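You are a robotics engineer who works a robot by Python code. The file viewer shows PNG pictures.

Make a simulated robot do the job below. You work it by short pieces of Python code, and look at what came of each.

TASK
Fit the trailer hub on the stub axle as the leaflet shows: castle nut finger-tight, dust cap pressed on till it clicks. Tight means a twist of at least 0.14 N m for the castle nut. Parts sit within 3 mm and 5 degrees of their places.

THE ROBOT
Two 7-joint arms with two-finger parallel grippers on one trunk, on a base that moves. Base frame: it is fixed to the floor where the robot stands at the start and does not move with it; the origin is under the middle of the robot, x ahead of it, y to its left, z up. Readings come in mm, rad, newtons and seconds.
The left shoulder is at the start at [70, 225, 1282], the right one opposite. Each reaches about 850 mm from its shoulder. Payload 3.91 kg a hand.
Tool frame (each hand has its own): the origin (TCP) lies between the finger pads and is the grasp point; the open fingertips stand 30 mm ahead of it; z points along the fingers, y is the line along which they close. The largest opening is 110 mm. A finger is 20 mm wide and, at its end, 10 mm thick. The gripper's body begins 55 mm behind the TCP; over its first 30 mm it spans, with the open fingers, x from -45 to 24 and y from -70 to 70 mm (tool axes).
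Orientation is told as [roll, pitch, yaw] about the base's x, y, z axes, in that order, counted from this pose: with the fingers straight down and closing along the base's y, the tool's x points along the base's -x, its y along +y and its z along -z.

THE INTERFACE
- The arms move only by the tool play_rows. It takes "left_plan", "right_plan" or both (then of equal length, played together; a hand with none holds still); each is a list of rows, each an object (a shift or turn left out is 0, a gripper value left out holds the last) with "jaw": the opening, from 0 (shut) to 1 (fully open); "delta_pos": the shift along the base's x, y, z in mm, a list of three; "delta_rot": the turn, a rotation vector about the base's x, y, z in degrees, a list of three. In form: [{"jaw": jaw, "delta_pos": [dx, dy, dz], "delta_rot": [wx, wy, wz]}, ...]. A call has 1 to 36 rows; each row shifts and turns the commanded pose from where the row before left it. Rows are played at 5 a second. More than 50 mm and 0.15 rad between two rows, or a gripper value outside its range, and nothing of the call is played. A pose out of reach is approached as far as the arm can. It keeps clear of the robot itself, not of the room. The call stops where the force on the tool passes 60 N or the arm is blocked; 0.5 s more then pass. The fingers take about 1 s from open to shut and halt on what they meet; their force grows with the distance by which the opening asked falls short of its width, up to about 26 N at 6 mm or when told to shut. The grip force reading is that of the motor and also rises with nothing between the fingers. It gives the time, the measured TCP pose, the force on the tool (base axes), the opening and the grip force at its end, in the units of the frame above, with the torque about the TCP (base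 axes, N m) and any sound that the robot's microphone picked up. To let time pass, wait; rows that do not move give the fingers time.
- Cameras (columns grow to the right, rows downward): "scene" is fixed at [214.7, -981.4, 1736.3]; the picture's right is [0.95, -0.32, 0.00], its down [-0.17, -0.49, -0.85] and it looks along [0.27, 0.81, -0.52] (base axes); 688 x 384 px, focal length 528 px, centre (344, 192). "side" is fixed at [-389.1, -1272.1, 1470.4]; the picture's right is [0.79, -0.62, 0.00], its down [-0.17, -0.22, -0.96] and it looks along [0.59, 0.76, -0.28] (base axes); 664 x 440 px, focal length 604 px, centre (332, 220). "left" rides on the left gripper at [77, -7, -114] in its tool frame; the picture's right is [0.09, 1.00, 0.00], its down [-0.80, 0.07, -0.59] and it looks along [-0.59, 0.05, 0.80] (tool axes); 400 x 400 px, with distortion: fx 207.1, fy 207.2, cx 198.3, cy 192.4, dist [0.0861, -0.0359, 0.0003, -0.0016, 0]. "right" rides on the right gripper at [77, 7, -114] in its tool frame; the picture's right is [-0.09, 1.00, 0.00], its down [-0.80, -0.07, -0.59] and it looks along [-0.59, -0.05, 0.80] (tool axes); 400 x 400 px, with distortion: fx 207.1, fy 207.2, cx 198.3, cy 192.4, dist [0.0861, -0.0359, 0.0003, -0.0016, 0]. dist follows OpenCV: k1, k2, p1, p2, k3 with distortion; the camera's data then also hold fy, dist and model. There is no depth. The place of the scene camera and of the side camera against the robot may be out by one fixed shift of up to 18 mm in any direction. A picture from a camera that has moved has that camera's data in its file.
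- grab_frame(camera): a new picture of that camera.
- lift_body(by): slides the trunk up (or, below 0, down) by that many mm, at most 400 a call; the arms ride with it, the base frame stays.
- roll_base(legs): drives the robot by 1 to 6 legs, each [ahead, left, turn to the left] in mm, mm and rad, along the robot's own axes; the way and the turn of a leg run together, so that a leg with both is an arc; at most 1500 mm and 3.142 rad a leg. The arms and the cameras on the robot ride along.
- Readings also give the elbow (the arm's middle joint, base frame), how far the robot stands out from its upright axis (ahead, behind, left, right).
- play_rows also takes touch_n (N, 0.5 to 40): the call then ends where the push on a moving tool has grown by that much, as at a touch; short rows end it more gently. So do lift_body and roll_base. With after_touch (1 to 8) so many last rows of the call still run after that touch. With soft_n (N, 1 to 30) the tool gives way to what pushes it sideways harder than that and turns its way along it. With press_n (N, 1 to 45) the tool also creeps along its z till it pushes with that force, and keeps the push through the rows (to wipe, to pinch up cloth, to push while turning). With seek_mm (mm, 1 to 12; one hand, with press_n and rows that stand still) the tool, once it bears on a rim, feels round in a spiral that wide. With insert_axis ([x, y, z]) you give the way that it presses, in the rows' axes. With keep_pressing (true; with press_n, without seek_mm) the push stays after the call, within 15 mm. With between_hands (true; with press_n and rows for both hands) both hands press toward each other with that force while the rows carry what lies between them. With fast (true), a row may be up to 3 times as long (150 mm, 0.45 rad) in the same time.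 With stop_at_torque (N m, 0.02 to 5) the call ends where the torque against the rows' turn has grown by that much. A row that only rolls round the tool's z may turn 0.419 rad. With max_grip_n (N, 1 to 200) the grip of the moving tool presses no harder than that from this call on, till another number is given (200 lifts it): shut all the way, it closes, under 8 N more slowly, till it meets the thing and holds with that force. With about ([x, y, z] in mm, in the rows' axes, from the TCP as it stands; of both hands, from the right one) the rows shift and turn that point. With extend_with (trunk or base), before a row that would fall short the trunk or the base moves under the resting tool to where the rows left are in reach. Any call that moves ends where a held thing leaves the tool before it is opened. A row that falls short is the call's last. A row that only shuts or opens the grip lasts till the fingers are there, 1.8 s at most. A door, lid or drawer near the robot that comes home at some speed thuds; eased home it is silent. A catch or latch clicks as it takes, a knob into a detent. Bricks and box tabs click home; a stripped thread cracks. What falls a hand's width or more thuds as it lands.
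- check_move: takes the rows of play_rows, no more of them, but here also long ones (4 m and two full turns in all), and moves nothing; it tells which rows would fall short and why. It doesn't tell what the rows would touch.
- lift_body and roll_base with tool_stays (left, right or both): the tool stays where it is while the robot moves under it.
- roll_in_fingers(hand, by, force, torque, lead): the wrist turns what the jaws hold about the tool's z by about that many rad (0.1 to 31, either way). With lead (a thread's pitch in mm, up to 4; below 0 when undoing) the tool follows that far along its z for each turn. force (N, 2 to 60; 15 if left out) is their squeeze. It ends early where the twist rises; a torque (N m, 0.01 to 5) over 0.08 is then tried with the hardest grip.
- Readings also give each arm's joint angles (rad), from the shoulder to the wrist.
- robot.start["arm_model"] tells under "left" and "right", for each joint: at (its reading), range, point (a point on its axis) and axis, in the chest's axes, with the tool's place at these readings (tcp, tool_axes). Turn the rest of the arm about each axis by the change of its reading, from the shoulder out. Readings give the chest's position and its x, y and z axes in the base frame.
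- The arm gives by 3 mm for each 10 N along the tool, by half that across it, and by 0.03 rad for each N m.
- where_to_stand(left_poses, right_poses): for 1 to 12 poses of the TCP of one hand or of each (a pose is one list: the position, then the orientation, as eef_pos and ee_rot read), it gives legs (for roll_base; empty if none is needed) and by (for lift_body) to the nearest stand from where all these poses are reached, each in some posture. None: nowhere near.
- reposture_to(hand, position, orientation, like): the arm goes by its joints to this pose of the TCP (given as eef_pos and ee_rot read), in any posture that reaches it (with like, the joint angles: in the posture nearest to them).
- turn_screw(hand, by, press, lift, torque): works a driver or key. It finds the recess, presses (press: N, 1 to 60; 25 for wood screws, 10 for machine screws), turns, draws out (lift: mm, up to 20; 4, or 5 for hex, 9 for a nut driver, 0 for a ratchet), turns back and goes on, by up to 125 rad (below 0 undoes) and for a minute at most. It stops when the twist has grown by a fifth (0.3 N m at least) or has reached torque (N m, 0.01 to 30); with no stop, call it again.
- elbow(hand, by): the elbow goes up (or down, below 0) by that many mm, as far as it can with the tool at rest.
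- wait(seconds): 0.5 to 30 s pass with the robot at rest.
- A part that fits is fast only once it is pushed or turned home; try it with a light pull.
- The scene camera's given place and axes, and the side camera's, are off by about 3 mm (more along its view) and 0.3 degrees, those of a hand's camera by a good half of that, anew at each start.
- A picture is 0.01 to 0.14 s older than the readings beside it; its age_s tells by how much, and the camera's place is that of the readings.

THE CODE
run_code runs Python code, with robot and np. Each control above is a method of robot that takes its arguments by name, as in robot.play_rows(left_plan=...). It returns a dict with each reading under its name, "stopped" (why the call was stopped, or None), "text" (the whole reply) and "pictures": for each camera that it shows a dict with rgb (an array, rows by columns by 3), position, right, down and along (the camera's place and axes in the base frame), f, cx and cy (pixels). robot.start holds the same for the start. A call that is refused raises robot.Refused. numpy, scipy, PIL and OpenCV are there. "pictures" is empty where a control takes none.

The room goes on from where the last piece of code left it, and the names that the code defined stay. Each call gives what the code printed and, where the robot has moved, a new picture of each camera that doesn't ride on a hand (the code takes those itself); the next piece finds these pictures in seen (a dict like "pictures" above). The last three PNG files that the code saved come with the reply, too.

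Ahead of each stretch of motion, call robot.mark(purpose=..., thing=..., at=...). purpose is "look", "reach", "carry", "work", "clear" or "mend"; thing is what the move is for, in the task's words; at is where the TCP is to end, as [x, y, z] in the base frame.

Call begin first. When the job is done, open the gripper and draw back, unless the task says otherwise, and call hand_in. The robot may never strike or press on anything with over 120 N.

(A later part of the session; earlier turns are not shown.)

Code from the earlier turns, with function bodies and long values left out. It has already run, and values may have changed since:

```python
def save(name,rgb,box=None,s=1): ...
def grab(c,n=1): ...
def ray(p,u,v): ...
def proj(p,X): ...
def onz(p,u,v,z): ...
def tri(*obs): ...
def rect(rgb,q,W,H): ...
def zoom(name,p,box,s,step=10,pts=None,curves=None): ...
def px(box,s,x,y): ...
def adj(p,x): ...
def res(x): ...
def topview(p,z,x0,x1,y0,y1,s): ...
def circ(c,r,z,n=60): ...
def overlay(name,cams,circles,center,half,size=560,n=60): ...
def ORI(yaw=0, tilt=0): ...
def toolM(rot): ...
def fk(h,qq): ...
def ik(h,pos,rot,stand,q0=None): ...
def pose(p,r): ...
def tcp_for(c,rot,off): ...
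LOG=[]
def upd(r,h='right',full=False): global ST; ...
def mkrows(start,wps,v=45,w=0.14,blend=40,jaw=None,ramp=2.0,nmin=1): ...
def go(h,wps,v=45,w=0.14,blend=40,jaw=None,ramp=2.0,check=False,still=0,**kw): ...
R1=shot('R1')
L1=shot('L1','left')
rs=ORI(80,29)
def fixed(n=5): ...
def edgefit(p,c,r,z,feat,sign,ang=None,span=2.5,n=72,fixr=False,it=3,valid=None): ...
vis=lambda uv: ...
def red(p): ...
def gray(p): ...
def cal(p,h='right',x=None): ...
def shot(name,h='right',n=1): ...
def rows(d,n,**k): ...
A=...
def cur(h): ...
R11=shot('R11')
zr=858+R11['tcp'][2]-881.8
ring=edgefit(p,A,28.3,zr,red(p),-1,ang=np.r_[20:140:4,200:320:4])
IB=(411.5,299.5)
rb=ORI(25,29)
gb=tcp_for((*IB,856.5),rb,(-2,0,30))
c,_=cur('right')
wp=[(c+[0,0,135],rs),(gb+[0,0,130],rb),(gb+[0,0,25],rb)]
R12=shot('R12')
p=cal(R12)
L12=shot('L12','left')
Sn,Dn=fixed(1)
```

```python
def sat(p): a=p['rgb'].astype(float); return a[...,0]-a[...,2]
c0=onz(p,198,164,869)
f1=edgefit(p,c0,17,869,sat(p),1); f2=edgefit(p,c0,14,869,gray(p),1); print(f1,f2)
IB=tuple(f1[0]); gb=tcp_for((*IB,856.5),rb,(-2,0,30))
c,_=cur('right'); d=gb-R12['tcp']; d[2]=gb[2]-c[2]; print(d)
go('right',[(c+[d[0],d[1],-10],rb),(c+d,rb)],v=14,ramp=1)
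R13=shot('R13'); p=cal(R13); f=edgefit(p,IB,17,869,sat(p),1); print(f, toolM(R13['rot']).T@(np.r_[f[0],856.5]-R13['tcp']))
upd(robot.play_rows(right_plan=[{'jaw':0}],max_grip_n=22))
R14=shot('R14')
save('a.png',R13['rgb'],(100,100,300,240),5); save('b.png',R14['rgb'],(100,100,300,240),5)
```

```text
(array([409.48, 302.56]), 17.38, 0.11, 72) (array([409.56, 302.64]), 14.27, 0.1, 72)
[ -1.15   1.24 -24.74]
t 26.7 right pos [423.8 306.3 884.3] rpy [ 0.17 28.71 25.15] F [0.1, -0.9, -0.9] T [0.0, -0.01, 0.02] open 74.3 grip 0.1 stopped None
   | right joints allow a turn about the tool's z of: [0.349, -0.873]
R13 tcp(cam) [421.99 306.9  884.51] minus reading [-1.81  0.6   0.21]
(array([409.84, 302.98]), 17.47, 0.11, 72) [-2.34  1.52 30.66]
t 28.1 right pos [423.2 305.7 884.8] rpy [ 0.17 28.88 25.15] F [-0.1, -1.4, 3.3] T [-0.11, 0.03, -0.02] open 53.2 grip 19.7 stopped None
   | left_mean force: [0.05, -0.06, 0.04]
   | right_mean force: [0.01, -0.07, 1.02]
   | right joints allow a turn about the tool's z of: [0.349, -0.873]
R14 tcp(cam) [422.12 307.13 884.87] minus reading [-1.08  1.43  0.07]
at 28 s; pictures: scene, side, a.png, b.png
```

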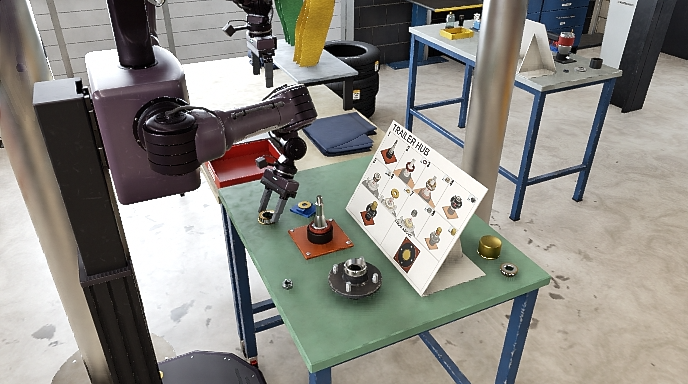

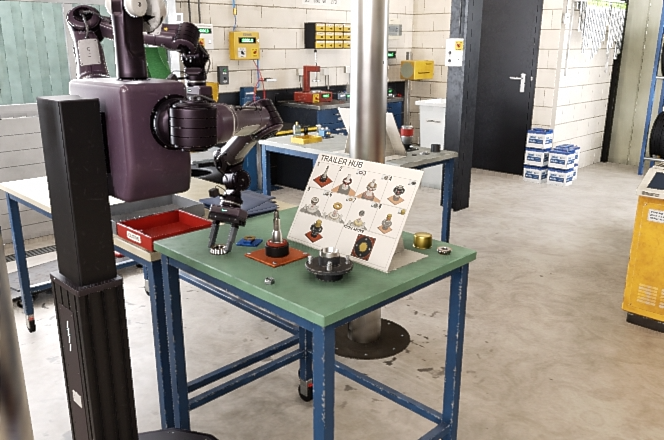

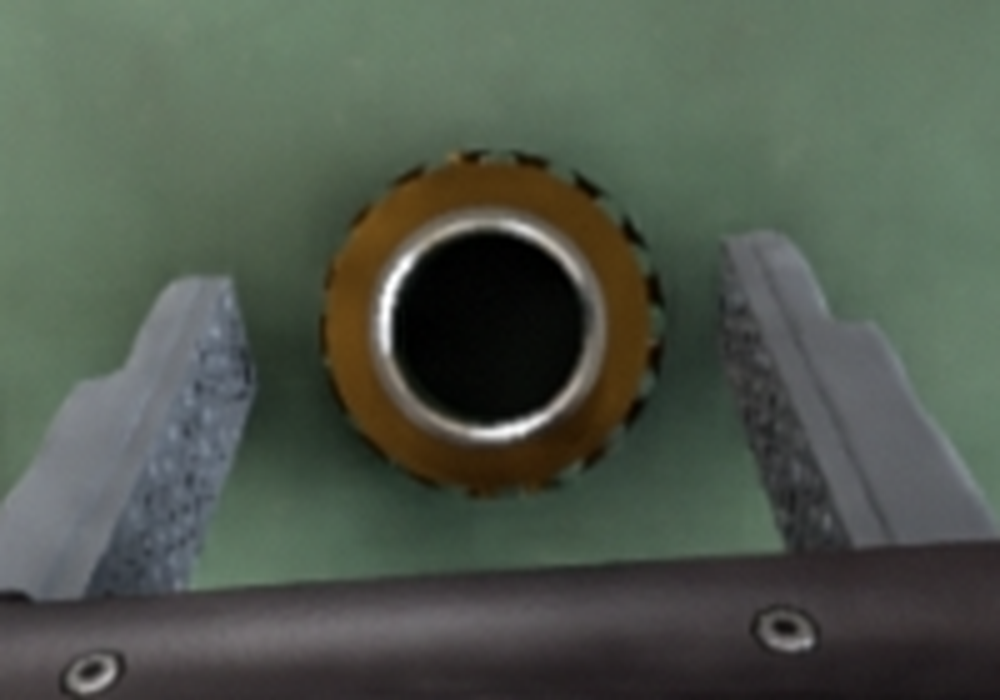

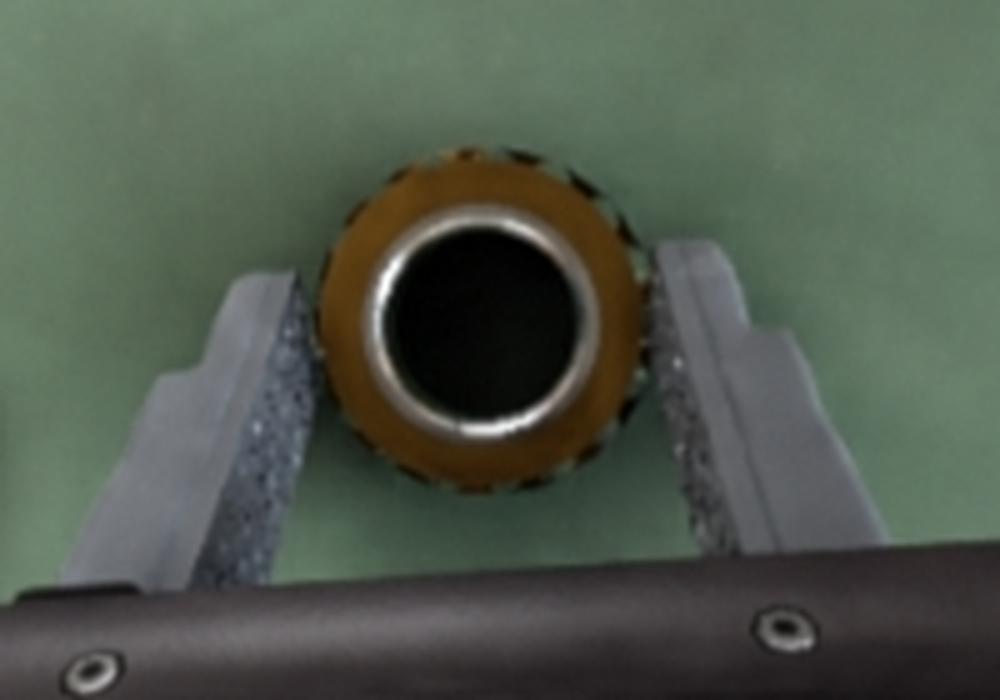

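```python
A=(529.2,160.0)
p=cal(R14); f=edgefit(p,IB,17.4,869,sat(p),1); offb=toolM(R14['rot']).T@(np.r_[f[0],869]-R14['tcp']); print(f,offb)
r2=ORI(50,29); hi=tcp_for((*A,869+153),r2,offb); print(hi)
robot.mark(purpose='carry',thing='inner bearing',at=tcp_for((*A,869+47),r2,offb).tolist())
c,_=cur('right')
go('right',[([c[0]+8,c[1]-8,hi[2]+10],rb),(hi,r2)],v=35,blend=55)
R15=shot('R15'); p=cal(R15); zb=(R15['tcp']+toolM(R15['rot'])@offb)[2]
f=edgefit(p,A,17.4,zb,sat(p),1,span=3); print('bearing',f,zb)
print('tip',edgefit(p,A,7,989,gray(p),1,span=2.5))
Sn,Dn=fixed(1)
overlay('a.png',[p],[(f[0],17.4,zb),(A,7,989)],[*A,1000],40,n=40,size=800)
overlay('b.png',[Sn,Dn],[],[*A,970],90,n=20)
```

```text
(array([409.67, 302.54]), 17.42, 0.1, 72) [ 3.91  1.08 20.29]
[ 538.55  169.46 1037.85]
t 29.3 right pos [427.1 303.4 964.3] rpy [ 0.06 28.59 25.1 ] F [-0.5, -0.4, 0.2] T [0.01, -0.02, 0.0] open 21.7 grip 0.1 stopped stopped in row 4 (right hand): the held thing left the tool; the commanded pose is now the measured one
   | right joints allow a turn about the tool's z of: [0.349, -1.745]
   | stopped in row 4 (right hand): the held thing left the tool; the commanded pose is now the measured one
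R15 tcp(cam) [427.94 302.3  964.45] minus reading [ 0.84 -1.1   0.15]
bearing (array([525.5 , 162.16]), 19.34, 0.86, 52) 948.5075405590031
tip (array([527.6 , 159.05]), 7.6, 0.93, 55)
at 30 s; pictures: scene, side, a.png, b.png
```

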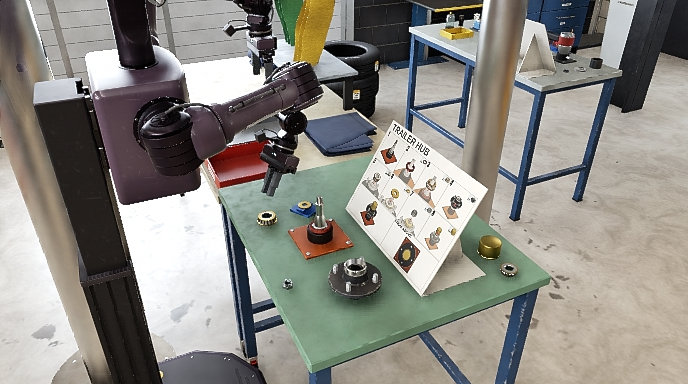

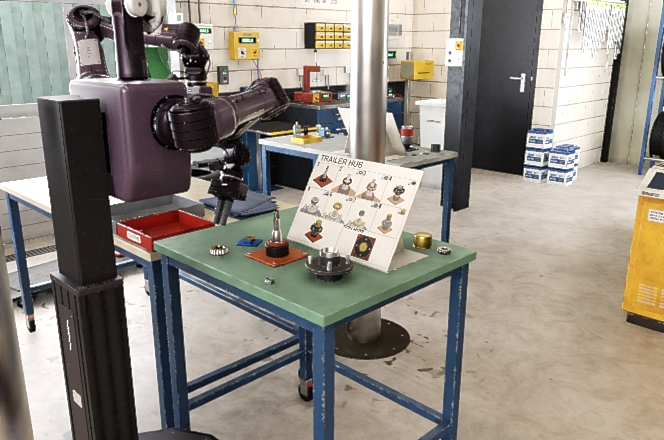

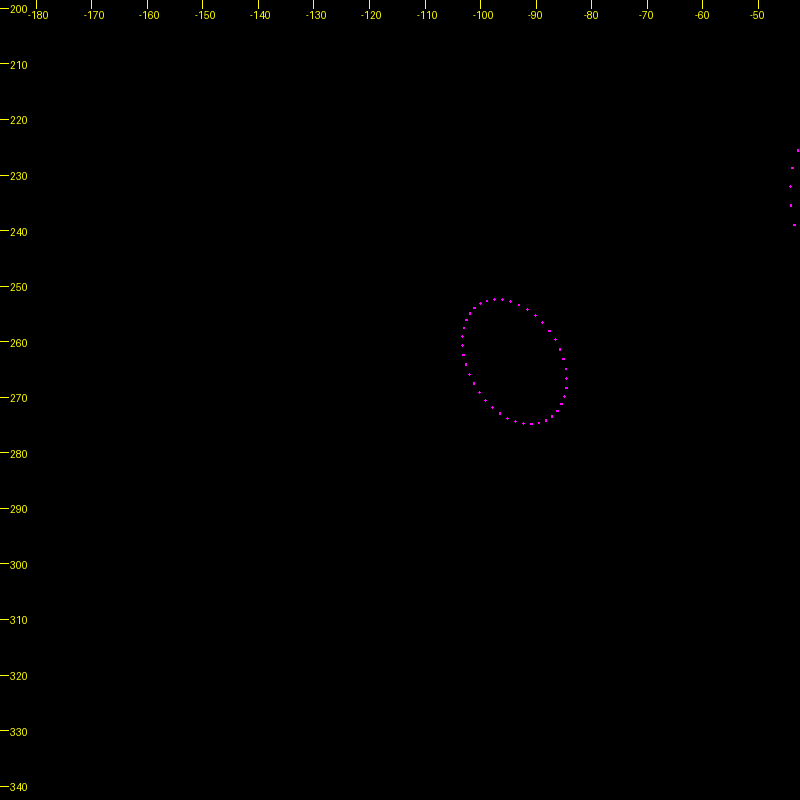

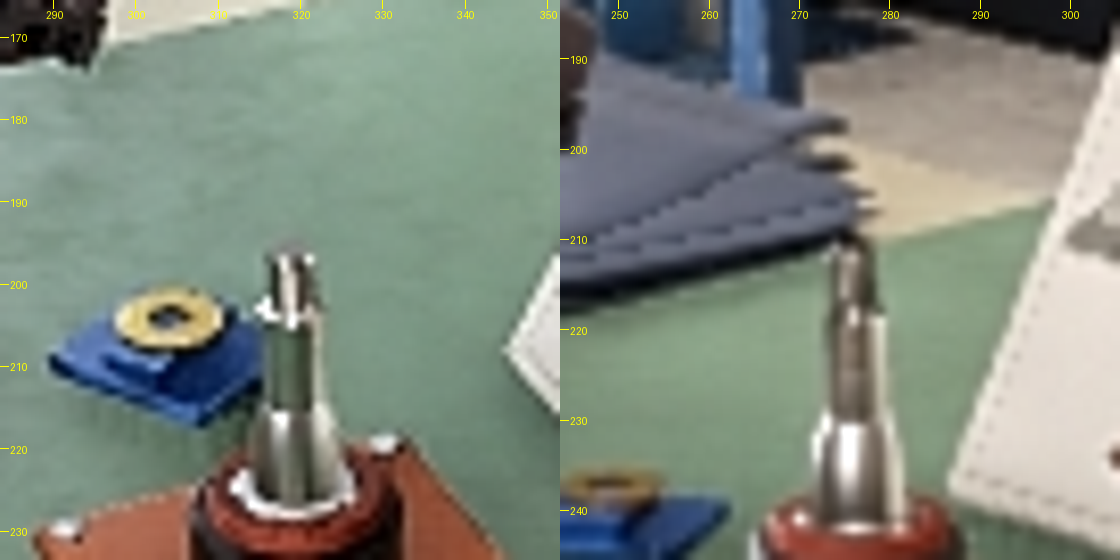

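```python
print(LOG[-1]['text'])
p=cal(R15)
save('a.png',R15['rgb'],(100,100,300,240),5)
overlay('b.png',[Sn,Dn,cal(R1),L1],[],[*IB,860],45,n=20)
```

```text
time: 29.3
left_eef_pos: [460.4, 496.3, 1229.6]
left_ee_rot: [-0.001, 0.003, 0.121]
left_force: [0.4, -0.6, 0.1]
left_torque: [0.02, -0.02, 0.01]
left_opening: 109.9
left_grip_force: 0.0
left_joint angles: [-0.209, 2.416, 0.581, 2.044, -1.316, 0.822, 2.505]
left_elbow: [177.4, 608.9, 1504.9]
right_eef_pos: [427.1, 303.4, 964.3]
right_ee_rot: [0.001, 0.499, 0.438]
right_force: [-0.5, -0.4, 0.2]
right_torque: [0.01, -0.02, 0.0]
right_opening: 21.7
right_grip_force: 0.1
right_joint angles: [1.735, -0.251, -2.051, 1.307, -1.292, 0.752, 2.747]
right_elbow: [464.1, 93.4, 1323.0]
right joints allow a turn about the tool's z of: [0.349, -1.745]
trunk travel left (down, up): [-779.0, 161.0]
robot x, y, heading: [95.3, 181.3, 0.127]
stands out: [481.0, 265.0, 498.0, 290.0]
chest position: [100.0, 181.6, 1283.0]
chest axes: [[0.9925, 0.1222, -0.0035], [-0.1222, 0.9925, -0.0019], [0.0033, 0.0023, 1.0]]
stopped in row 4 (right hand): the held thing left the tool; the commanded pose is now the measured one
at 30 s; pictures: a.png, b.png
```

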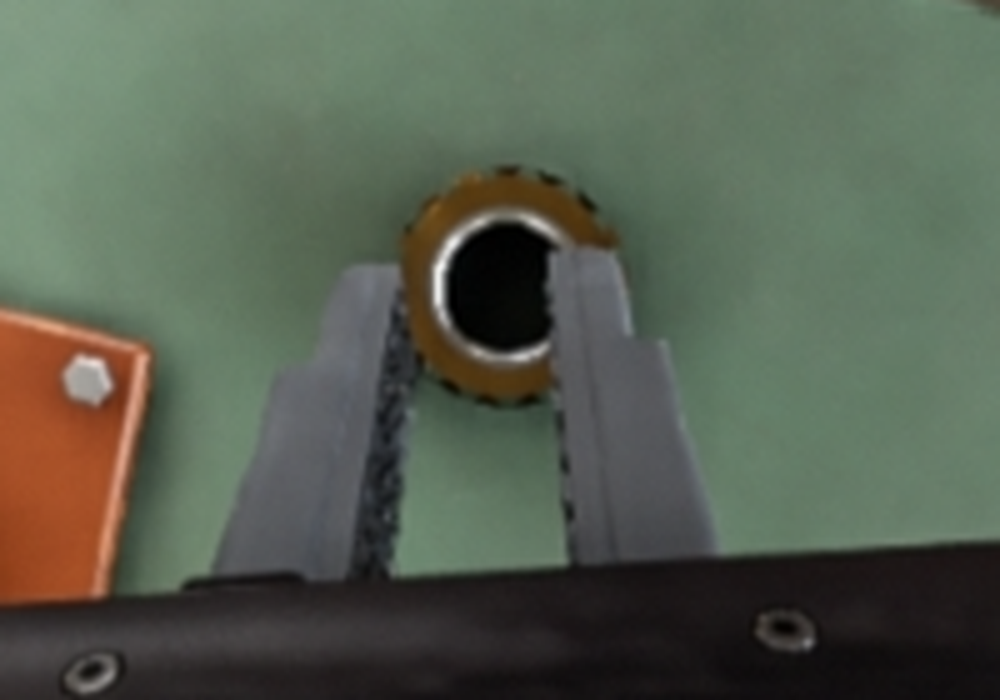

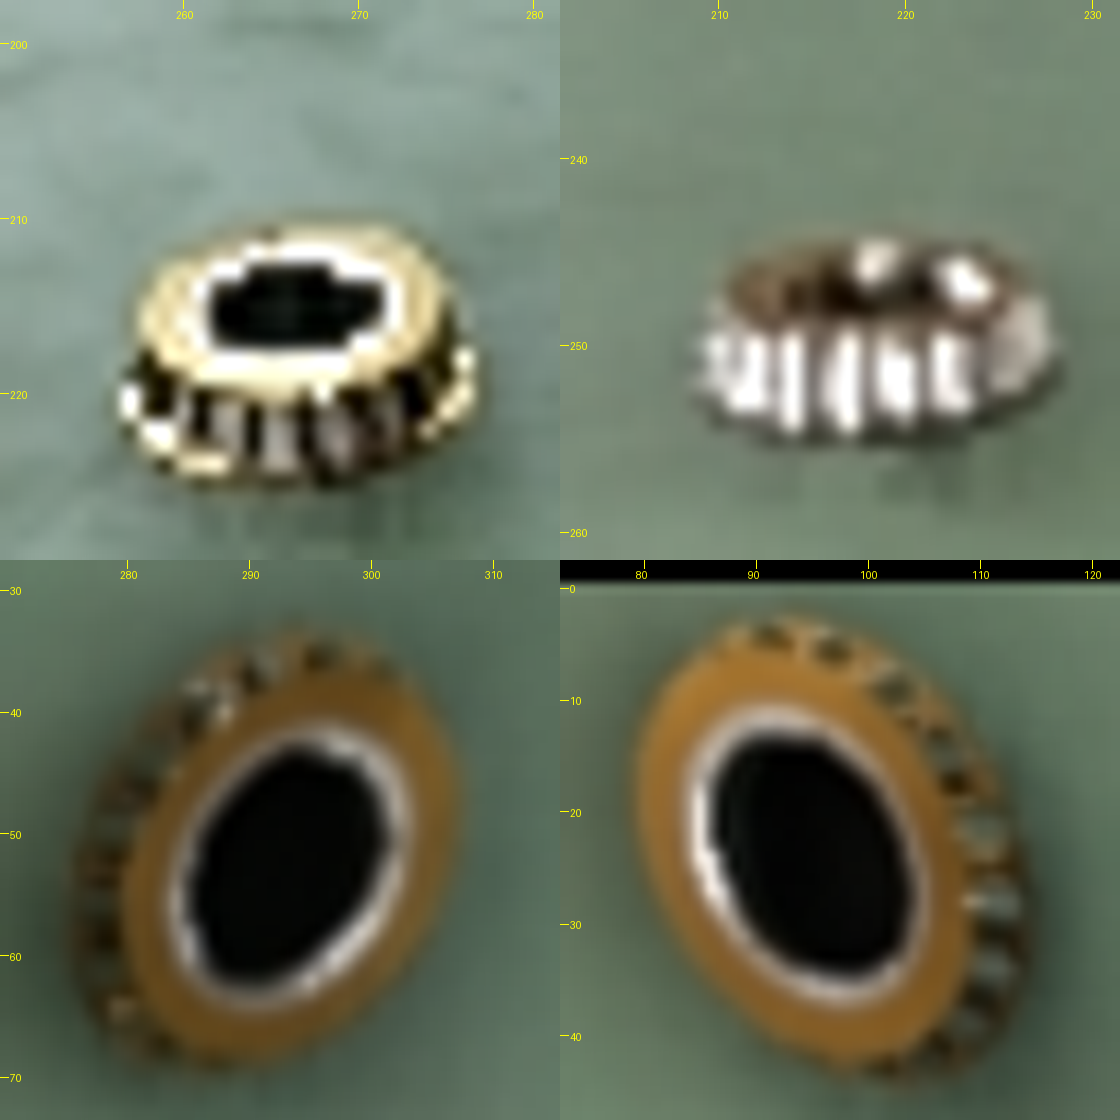

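```python
f=edgefit(p,onz(p,200.5,156.8,869),17.4,869,sat(p),1,ang=np.r_[170:400:4]); print(f)
IB=tuple(f[0]); rv=ORI(30,0); gb=np.r_[IB,849.6+30+1.0]
go('right',[(gb+[0,0,50],rv),(gb,rv)],check=True)
print(ik('right',gb,rv,(96,181,7,1283))[:2])
```

```text
(array([407.79, 296.17]), 17.7, 0.1, 58)
7 rows; every row is in reach
(array([ 1.45, -0.06, -1.93,  1.66, -1.23, -0.14,  2.88]), np.float64(0.007396106129665182))
at 30 s; pictures: scene, side
```

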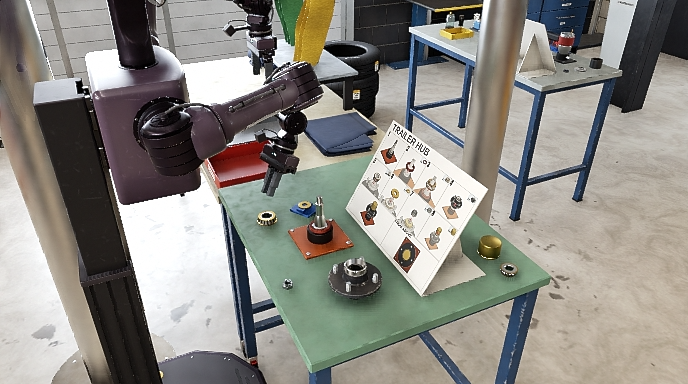

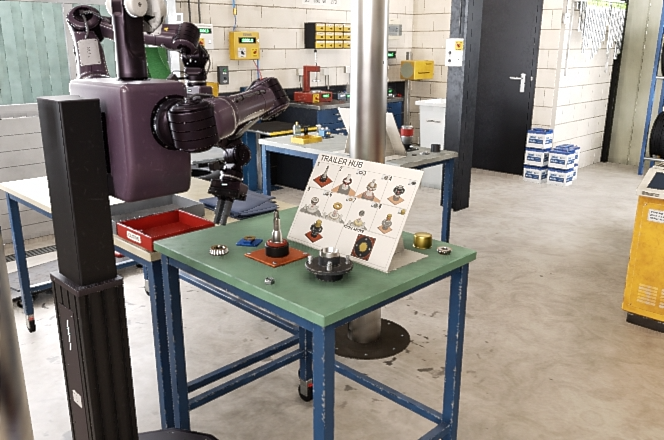

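```python
rv=ORI(45,0)
robot.mark(purpose='mend',thing='inner bearing',at=gb.tolist())
go('right',[(gb+[0,0,45],rv),(gb+[0,0,4],rv)],jaw=76,v=20,w=0.12,blend=15)
R16=shot('R16'); p=cal(R16); f=edgefit(p,IB,17.4,869,sat(p),1); print(f, toolM(R16['rot']).T@(np.r_[f[0],850]-R16['tcp']))
save('a.png',R16['rgb'],(100,100,300,240),5)
```

```text
t 32.1 right pos [405.9 297.8 882.6] rpy [-0.06  0.   45.09] F [0.3, 0.8, 0.0] T [-0.01, -0.02, -0.02] open 75.6 grip 0.2 stopped None
   | right joints allow a turn about the tool's z of: [0.349, -2.094]
R16 tcp(cam) [406.5  296.41 883.31] minus reading [ 0.6  -1.39  0.71]
(array([405.95, 295.57]), 17.24, 0.1, 72) [ 0.98 -0.17 33.31]
at 32 s; pictures: scene, side, a.png
```

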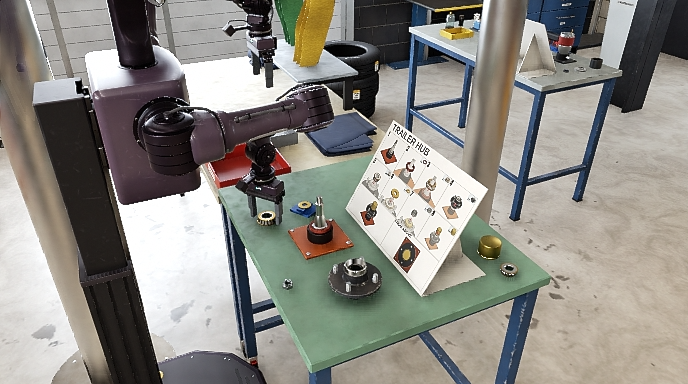

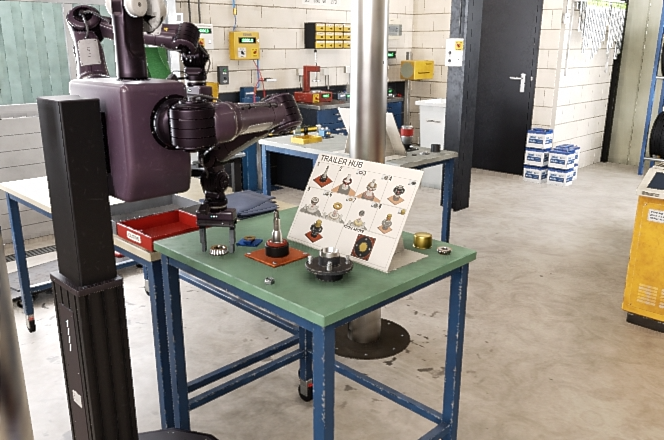

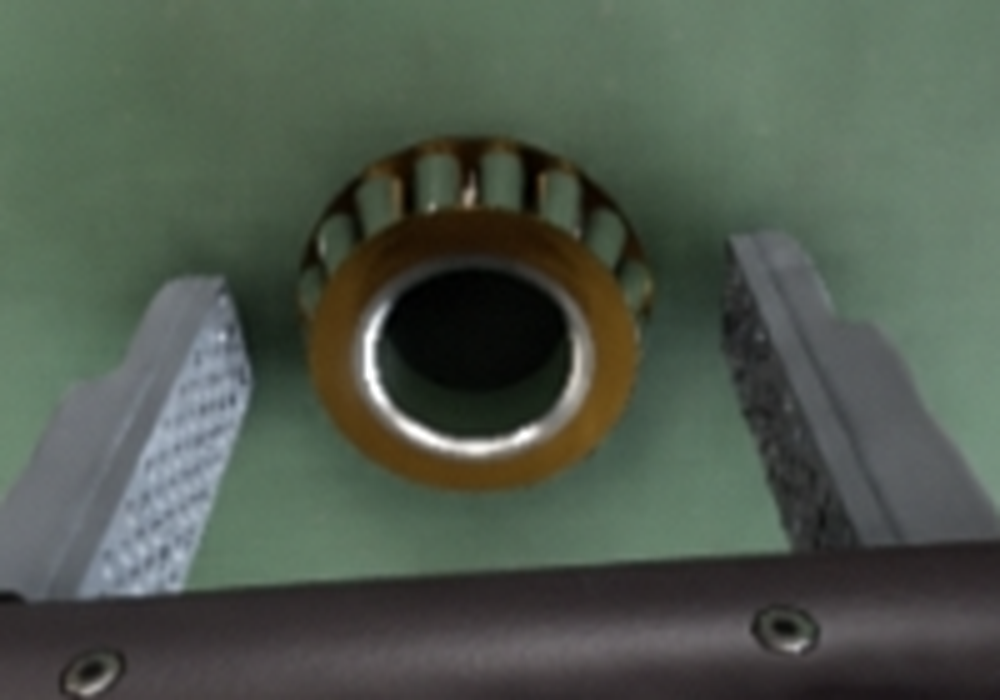

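```python
r=upd(robot.play_rows(right_plan=rows([0,0,-1],6),touch_n=2))
print(cur('right')[0])
r=upd(robot.play_rows(right_plan=[{'delta_pos':[0,0,0.7]},{'jaw':0}]+rows([0,0,0],3),max_grip_n=18))
R17=shot('R17'); p=cal(R17); f=edgefit(p,IB,17.4,869,sat(p),1); offb=toolM(R17['rot']).T@(np.r_[f[0],869]-R17['tcp']); print(f,offb)
save('a.png',R17['rgb'],(100,100,300,240),5)
```

```text
t 34.1 right pos [406.4 295.6 880.6] rpy [-0.06  0.   45.09] F [-0.2, -0.5, 0.4] T [0.01, 0.01, -0.03] open 75.6 grip 0.0 stopped stopped in row 6 (right hand): the force on the tool changed by as much as was asked; the commanded pose now lies on the row's line, as far along as the tool got
   | right joints allow a turn about the tool's z of: [0.349, -2.443]
   | stopped in row 6 (right hand): the force on the tool changed by as much as was asked; the commanded pose now lies on the row's line, as far along as the tool got
[405.8  296.26 880.25]
t 36.0 right pos [407.9 295.9 880.9] rpy [-0.06  0.11 45.09] F [-0.5, -0.2, 1.3] T [-0.04, -0.03, 0.01] open 54.7 grip 17.5 stopped None
   | left_mean force: [0.02, -0.18, 0.19]
   | right_mean force: [-0.38, -0.16, 1.85]
   | right joints allow a turn about the tool's z of: [0.349, -2.443]
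R17 tcp(cam) [406.04 296.65 881.15] minus reading [-1.86  0.75  0.25]
(array([404.73, 296.09]), 17.3, 0.09, 72) [ 1.3   0.55 12.16]
at 36 s; pictures: scene, side, a.png
```

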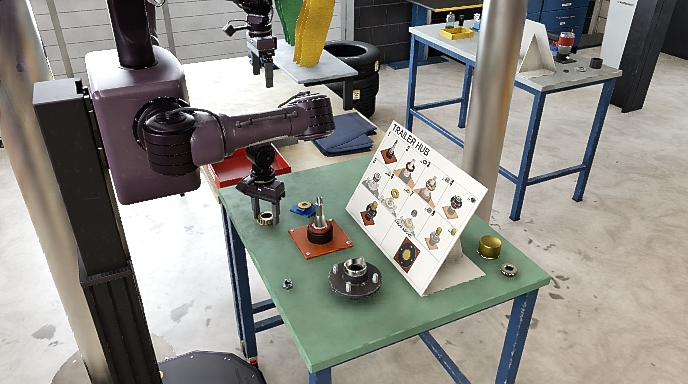

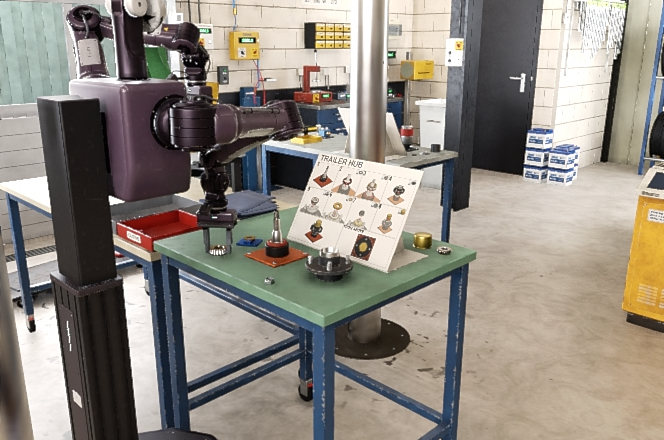

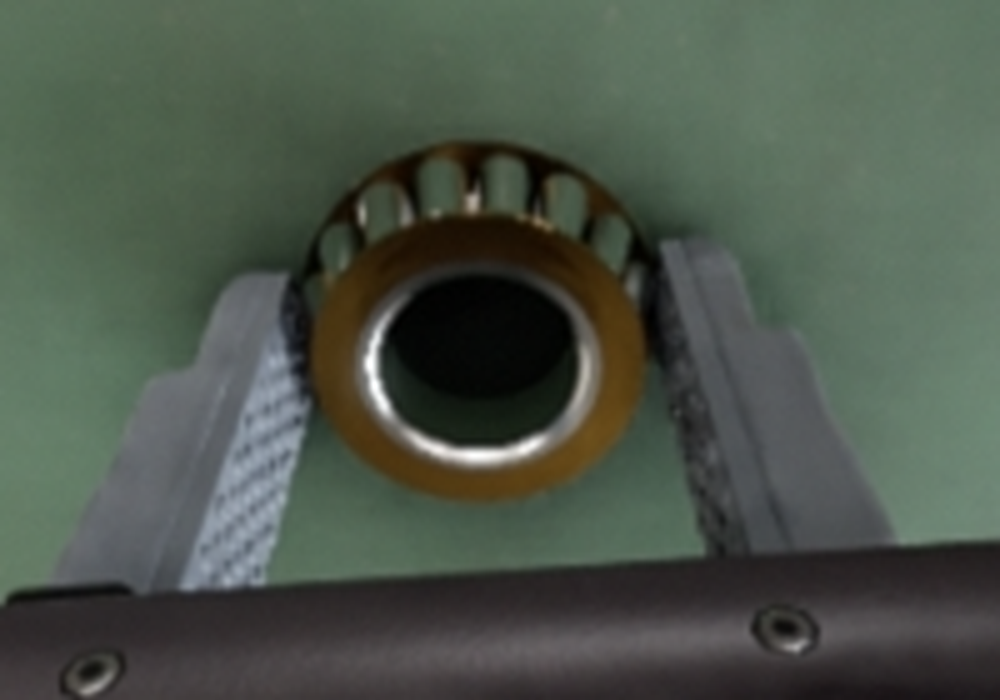

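```python
robot.mark(purpose='carry',thing='inner bearing',at=[530,160.5,936])
r=upd(robot.play_rows(right_plan=rows([0,0,2],1)+rows([0,0,4],2)+rows([0,0,0],3)))
R18=shot('R18'); p=cal(R18); zb=R18['tcp'][2]-12.16; f=edgefit(p,IB,17.4,zb,sat(p),1); print(f,toolM(R18['rot']).T@(np.r_[f[0],zb]-R18['tcp']))
save('a.png',R18['rgb'],(100,100,300,240),5)
```

```text
t 37.4 right pos [406.6 297.5 890.1] rpy [ 0.06  0.   45.09] F [0.3, -1.0, -1.8] T [0.01, -0.04, 0.01] open 54.7 grip 17.0 stopped None
   | left_mean force: [0.28, -0.14, -0.19]
   | right_mean force: [0.13, -0.04, -1.56]
   | right joints allow a turn about the tool's z of: [0.349, -2.618]
R18 tcp(cam) [406.24 297.17 889.99] minus reading [-0.36 -0.33 -0.11]
(array([405.19, 296.44]), 17.31, 0.11, 72) [ 1.26  0.21 12.16]
at 37 s; pictures: scene, side, a.png
```

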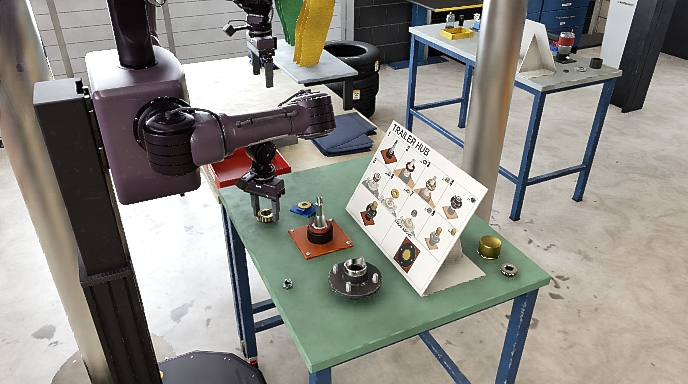

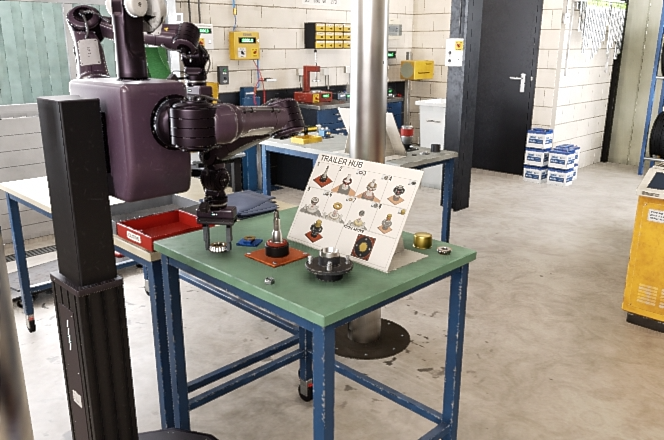

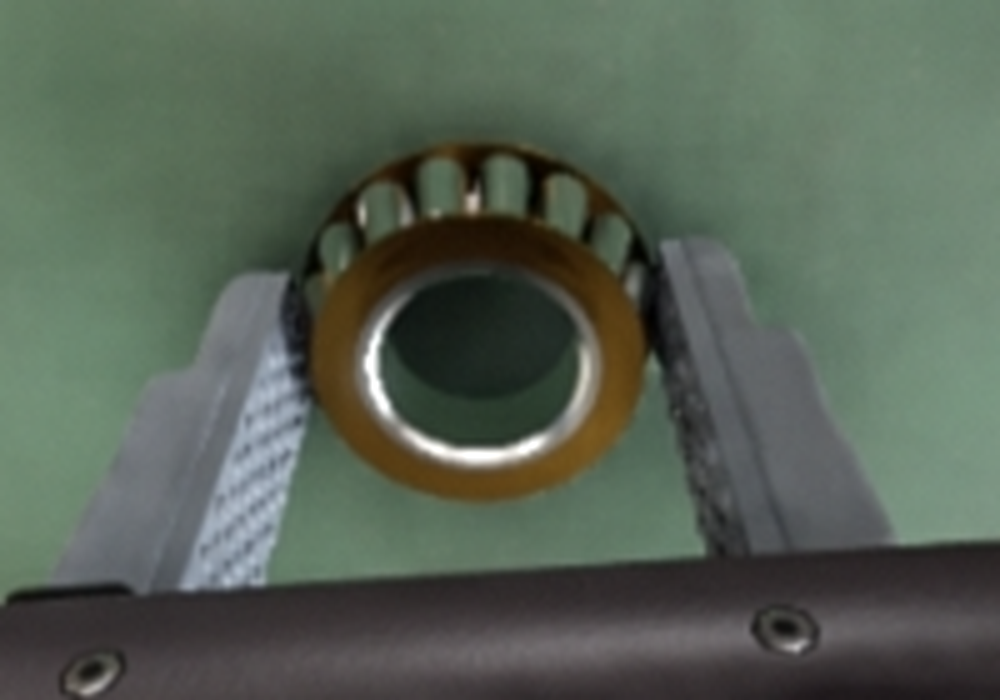

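```python
r2=ORI(60,0); offb=np.array([0.8,0,12.16]); hi=tcp_for((*A,1020),r2,offb)
c,_=cur('right')
r=go('right',[([c[0]+12,c[1]-12,hi[2]+10],rv),(hi,r2)],v=28,blend=60,ramp=3)
print(hi)
R19=shot('R19'); p=cal(R19); zb=R19['tcp'][2]-12.16
Sn,Dn=fixed(1)
if not r['stopped']:
    f=edgefit(p,A,17.3,zb,sat(p),1,span=3); print('bearing',f,zb,toolM(R19['rot']).T@(np.r_[f[0],zb]-R19['tcp']))
    overlay('a.png',[p],[(f[0],17.4,zb),(A,7,989),(A,35.5,889),(A,28.3,897)],[*A,970],90,n=40,size=1000)
    overlay('b.png',[Sn,Dn],[],[*A,970],90,n=20)
```

```text
t 40.6 right pos [ 530.5  157.8 1034. ] rpy [ 0.    0.   59.99] F [-0.4, -0.2, -1.4] T [0.02, -0.04, -0.01] open 54.7 grip 17.3 stopped None
   | right joints allow a turn about the tool's z of: [0.873, -5.411]
[ 529.6   160.69 1032.16]
R19 tcp(cam) [ 529.47  158.58 1033.3 ] minus reading [-1.03  0.78 -0.7 ]
bearing (array([528.48, 157.65]), 17.36, 0.12, 72) 1021.14 [ 1.3   0.4  12.16]
at 41 s; pictures: scene, side, a.png, b.png
```

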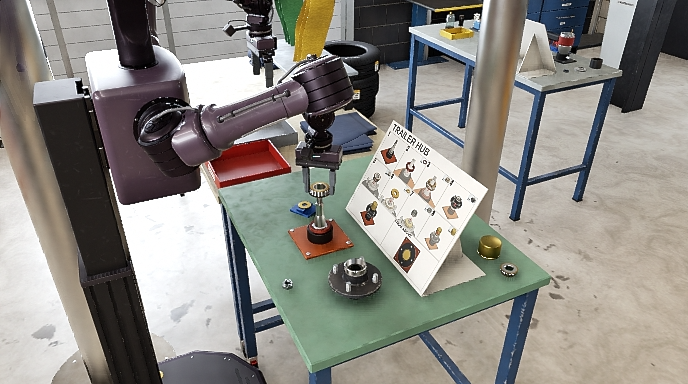

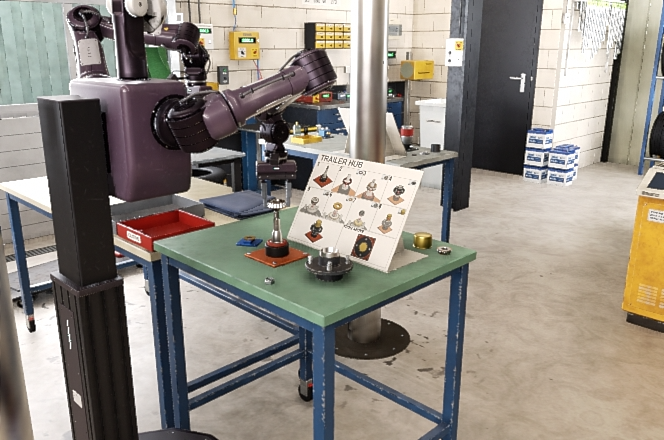

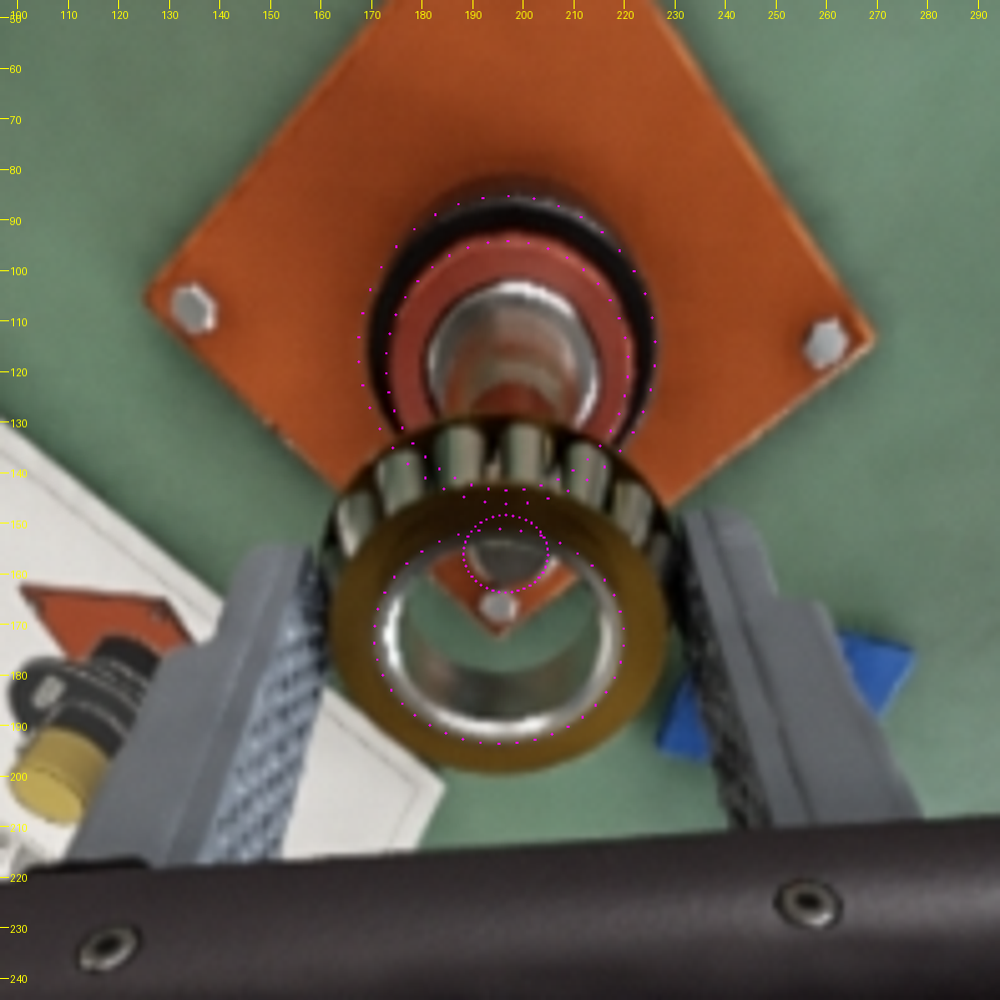

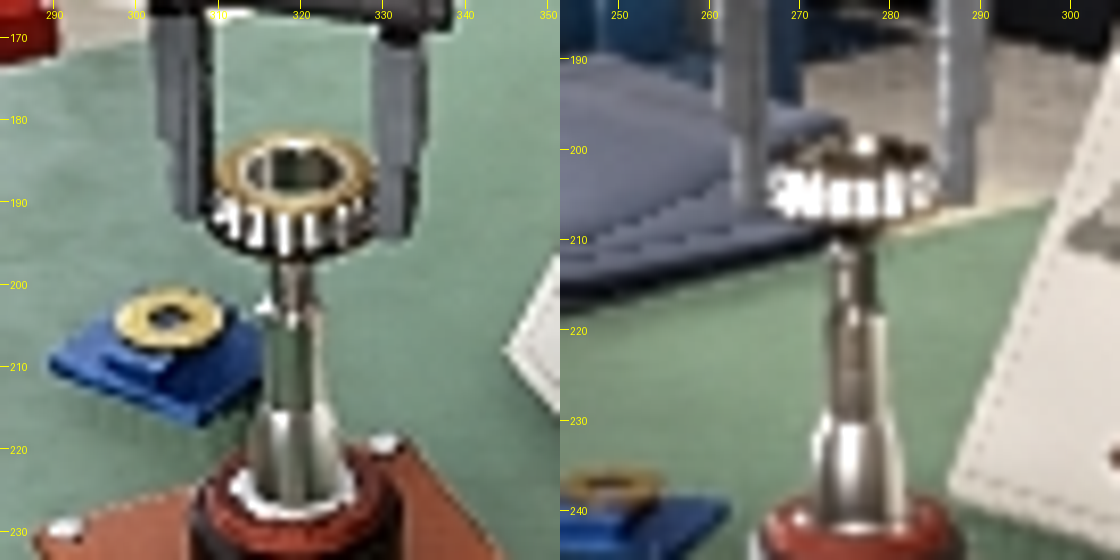

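```python
q=cal(R17)
print('rim',edgefit(q,(405,296.3),27.6,852,gray(q),1,ang=np.r_[160:290:3],fixr=True),'top',edgefit(q,IB,17.4,869,sat(q),1))
fs=edgefit(p,A,28.3,897,red(p),-1,ang=np.r_[130:350:3]); fl=edgefit(p,A,20,897,red(p),1,ang=np.r_[130:350:3]); print(fs,fl)
b=[onz(p,*px((96,47),1000/198,*u),861) for u in [(194,309),(825,343),(497,607)]];print(b,(b[0]+b[1])/2)
d=np.array([528.1,160.1])-np.array([528.8,158.2])
c,_=cur('right')
r=go('right',[(c+[*d,-12],r2),(c+[*d,-70],r2)],v=16,ramp=2)
R20=shot('R20'); p=cal(R20); zb=R20['tcp'][2]-12.16
f=edgefit(p,A,17.3,zb,sat(p),1,span=3,ang=np.r_[130:350:3]); print('bearing',f,zb,toolM(R20['rot']).T@(np.r_[f[0],zb]-R20['tcp']))
print('seal',edgefit(p,A,28.3,897,red(p),-1,ang=np.r_[170:310:3]))
overlay('a.png',[p],[(f[0],17.4,zb),(f[0],7,989),(f[0],35.5,889),(f[0],28.3,897)],[*A,940],60,n=40,size=1000)
```

```text
rim (array([405.34, 296.62]), 27.6, 0.1, 44) top (array([404.73, 296.09]), 17.3, 0.09, 72)
(array([527.57, 159.69]), 28.74, 0.2, 74) (array([528.41, 160.9 ]), 20.83, 0.11, 74)
[array([593.28, 109.29, 861.  ]), array([464.19, 210.48, 861.  ]), array([580.69, 224.08, 861.  ])] [528.74 159.88 861.  ]
t 42.5 right pos [529.9 161.6 963.1] rpy [ 0.    0.   59.99] F [0.1, 0.6, -1.1] T [0.0, 0.03, -0.02] open 54.7 grip 17.1 stopped None
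   | right joints allow a turn about the tool's z of: [1.047, -5.236]
R20 tcp(cam) [529.67 159.58 962.6 ] minus reading [-0.23 -2.02 -0.5 ]
bearing (array([528.53, 158.67]), 17.27, 0.11, 74) 950.4399999999999 [ 1.35  0.54 12.16]
seal (array([527.33, 156.94]), 27.9, 0.1, 47)
at 42 s; pictures: scene, side, a.png
```

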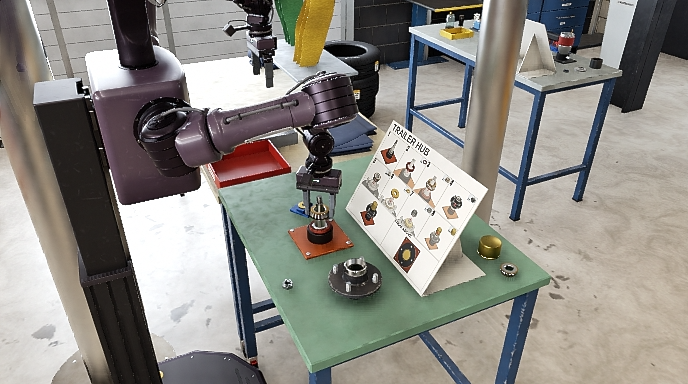

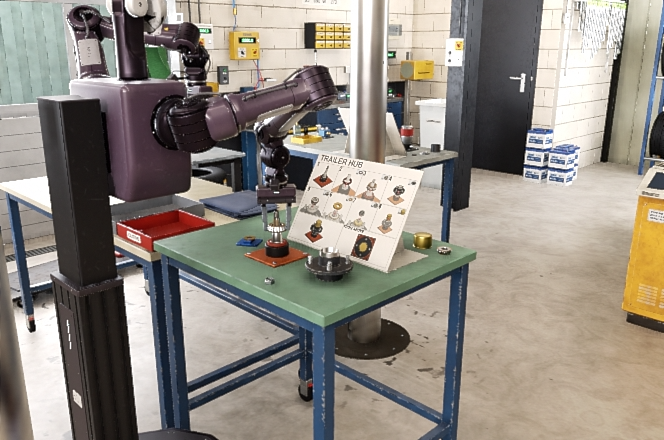

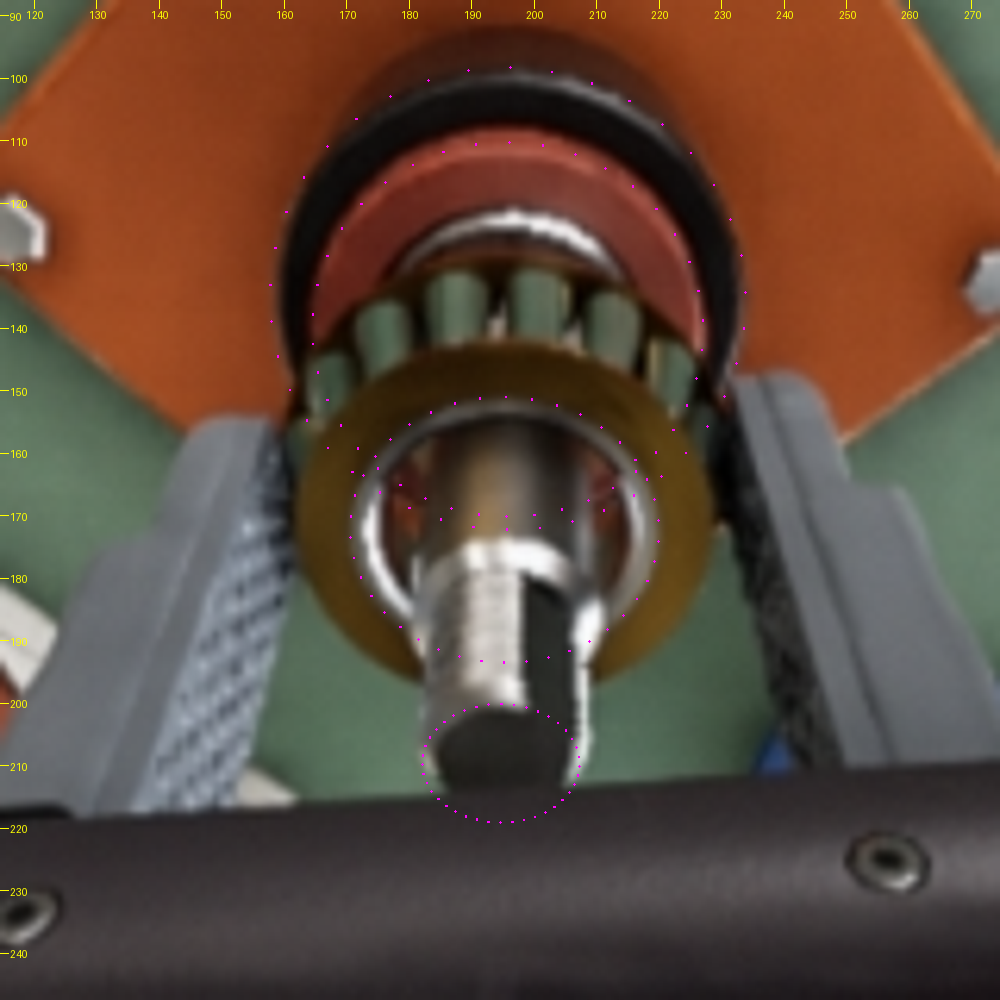

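```python
r=upd(robot.play_rows(right_plan=rows([0,0,-4],3)+rows([0,0,-2.5],5)+rows([0,0,-1.3],10),touch_n=3.5))
R21=shot('R21'); p=cal(R21); zb=R21['tcp'][2]-12.16
f=edgefit(p,A,17.3,zb,sat(p),1,span=3,ang=np.r_[130:350:3]); print('bearing',f,zb,toolM(R21['rot']).T@(np.r_[f[0],zb]-R21['tcp']))
Sn,Dn=fixed(1)
overlay('a.png',[p,Sn,Dn],[],[*A,935],70,n=20)
```

```text
t 44.1 right pos [529.4 160.1 949. ] rpy [ 0.06  0.29 59.93] F [0.0, -1.6, -2.3] T [-0.02, 0.02, 0.02] open 54.7 grip 17.2 stopped stopped in row 6 (right hand): the force on the tool changed by as much as was asked; the commanded pose now lies on the row's line, as far along as the tool got
   | right joints allow a turn about the tool's z of: [1.047, -5.236]
   | stopped in row 6 (right hand): the force on the tool changed by as much as was asked; the commanded pose now lies on the row's line, as far along as the tool got
R21 tcp(cam) [527.75 161.09 948.11] minus reading [-1.65  0.99 -0.89]
bearing (array([527.15, 160.22]), 17.3, 0.12, 74) 935.9494836891452 [ 1.    0.08 12.17]
at 44 s; pictures: scene, side, a.png
```

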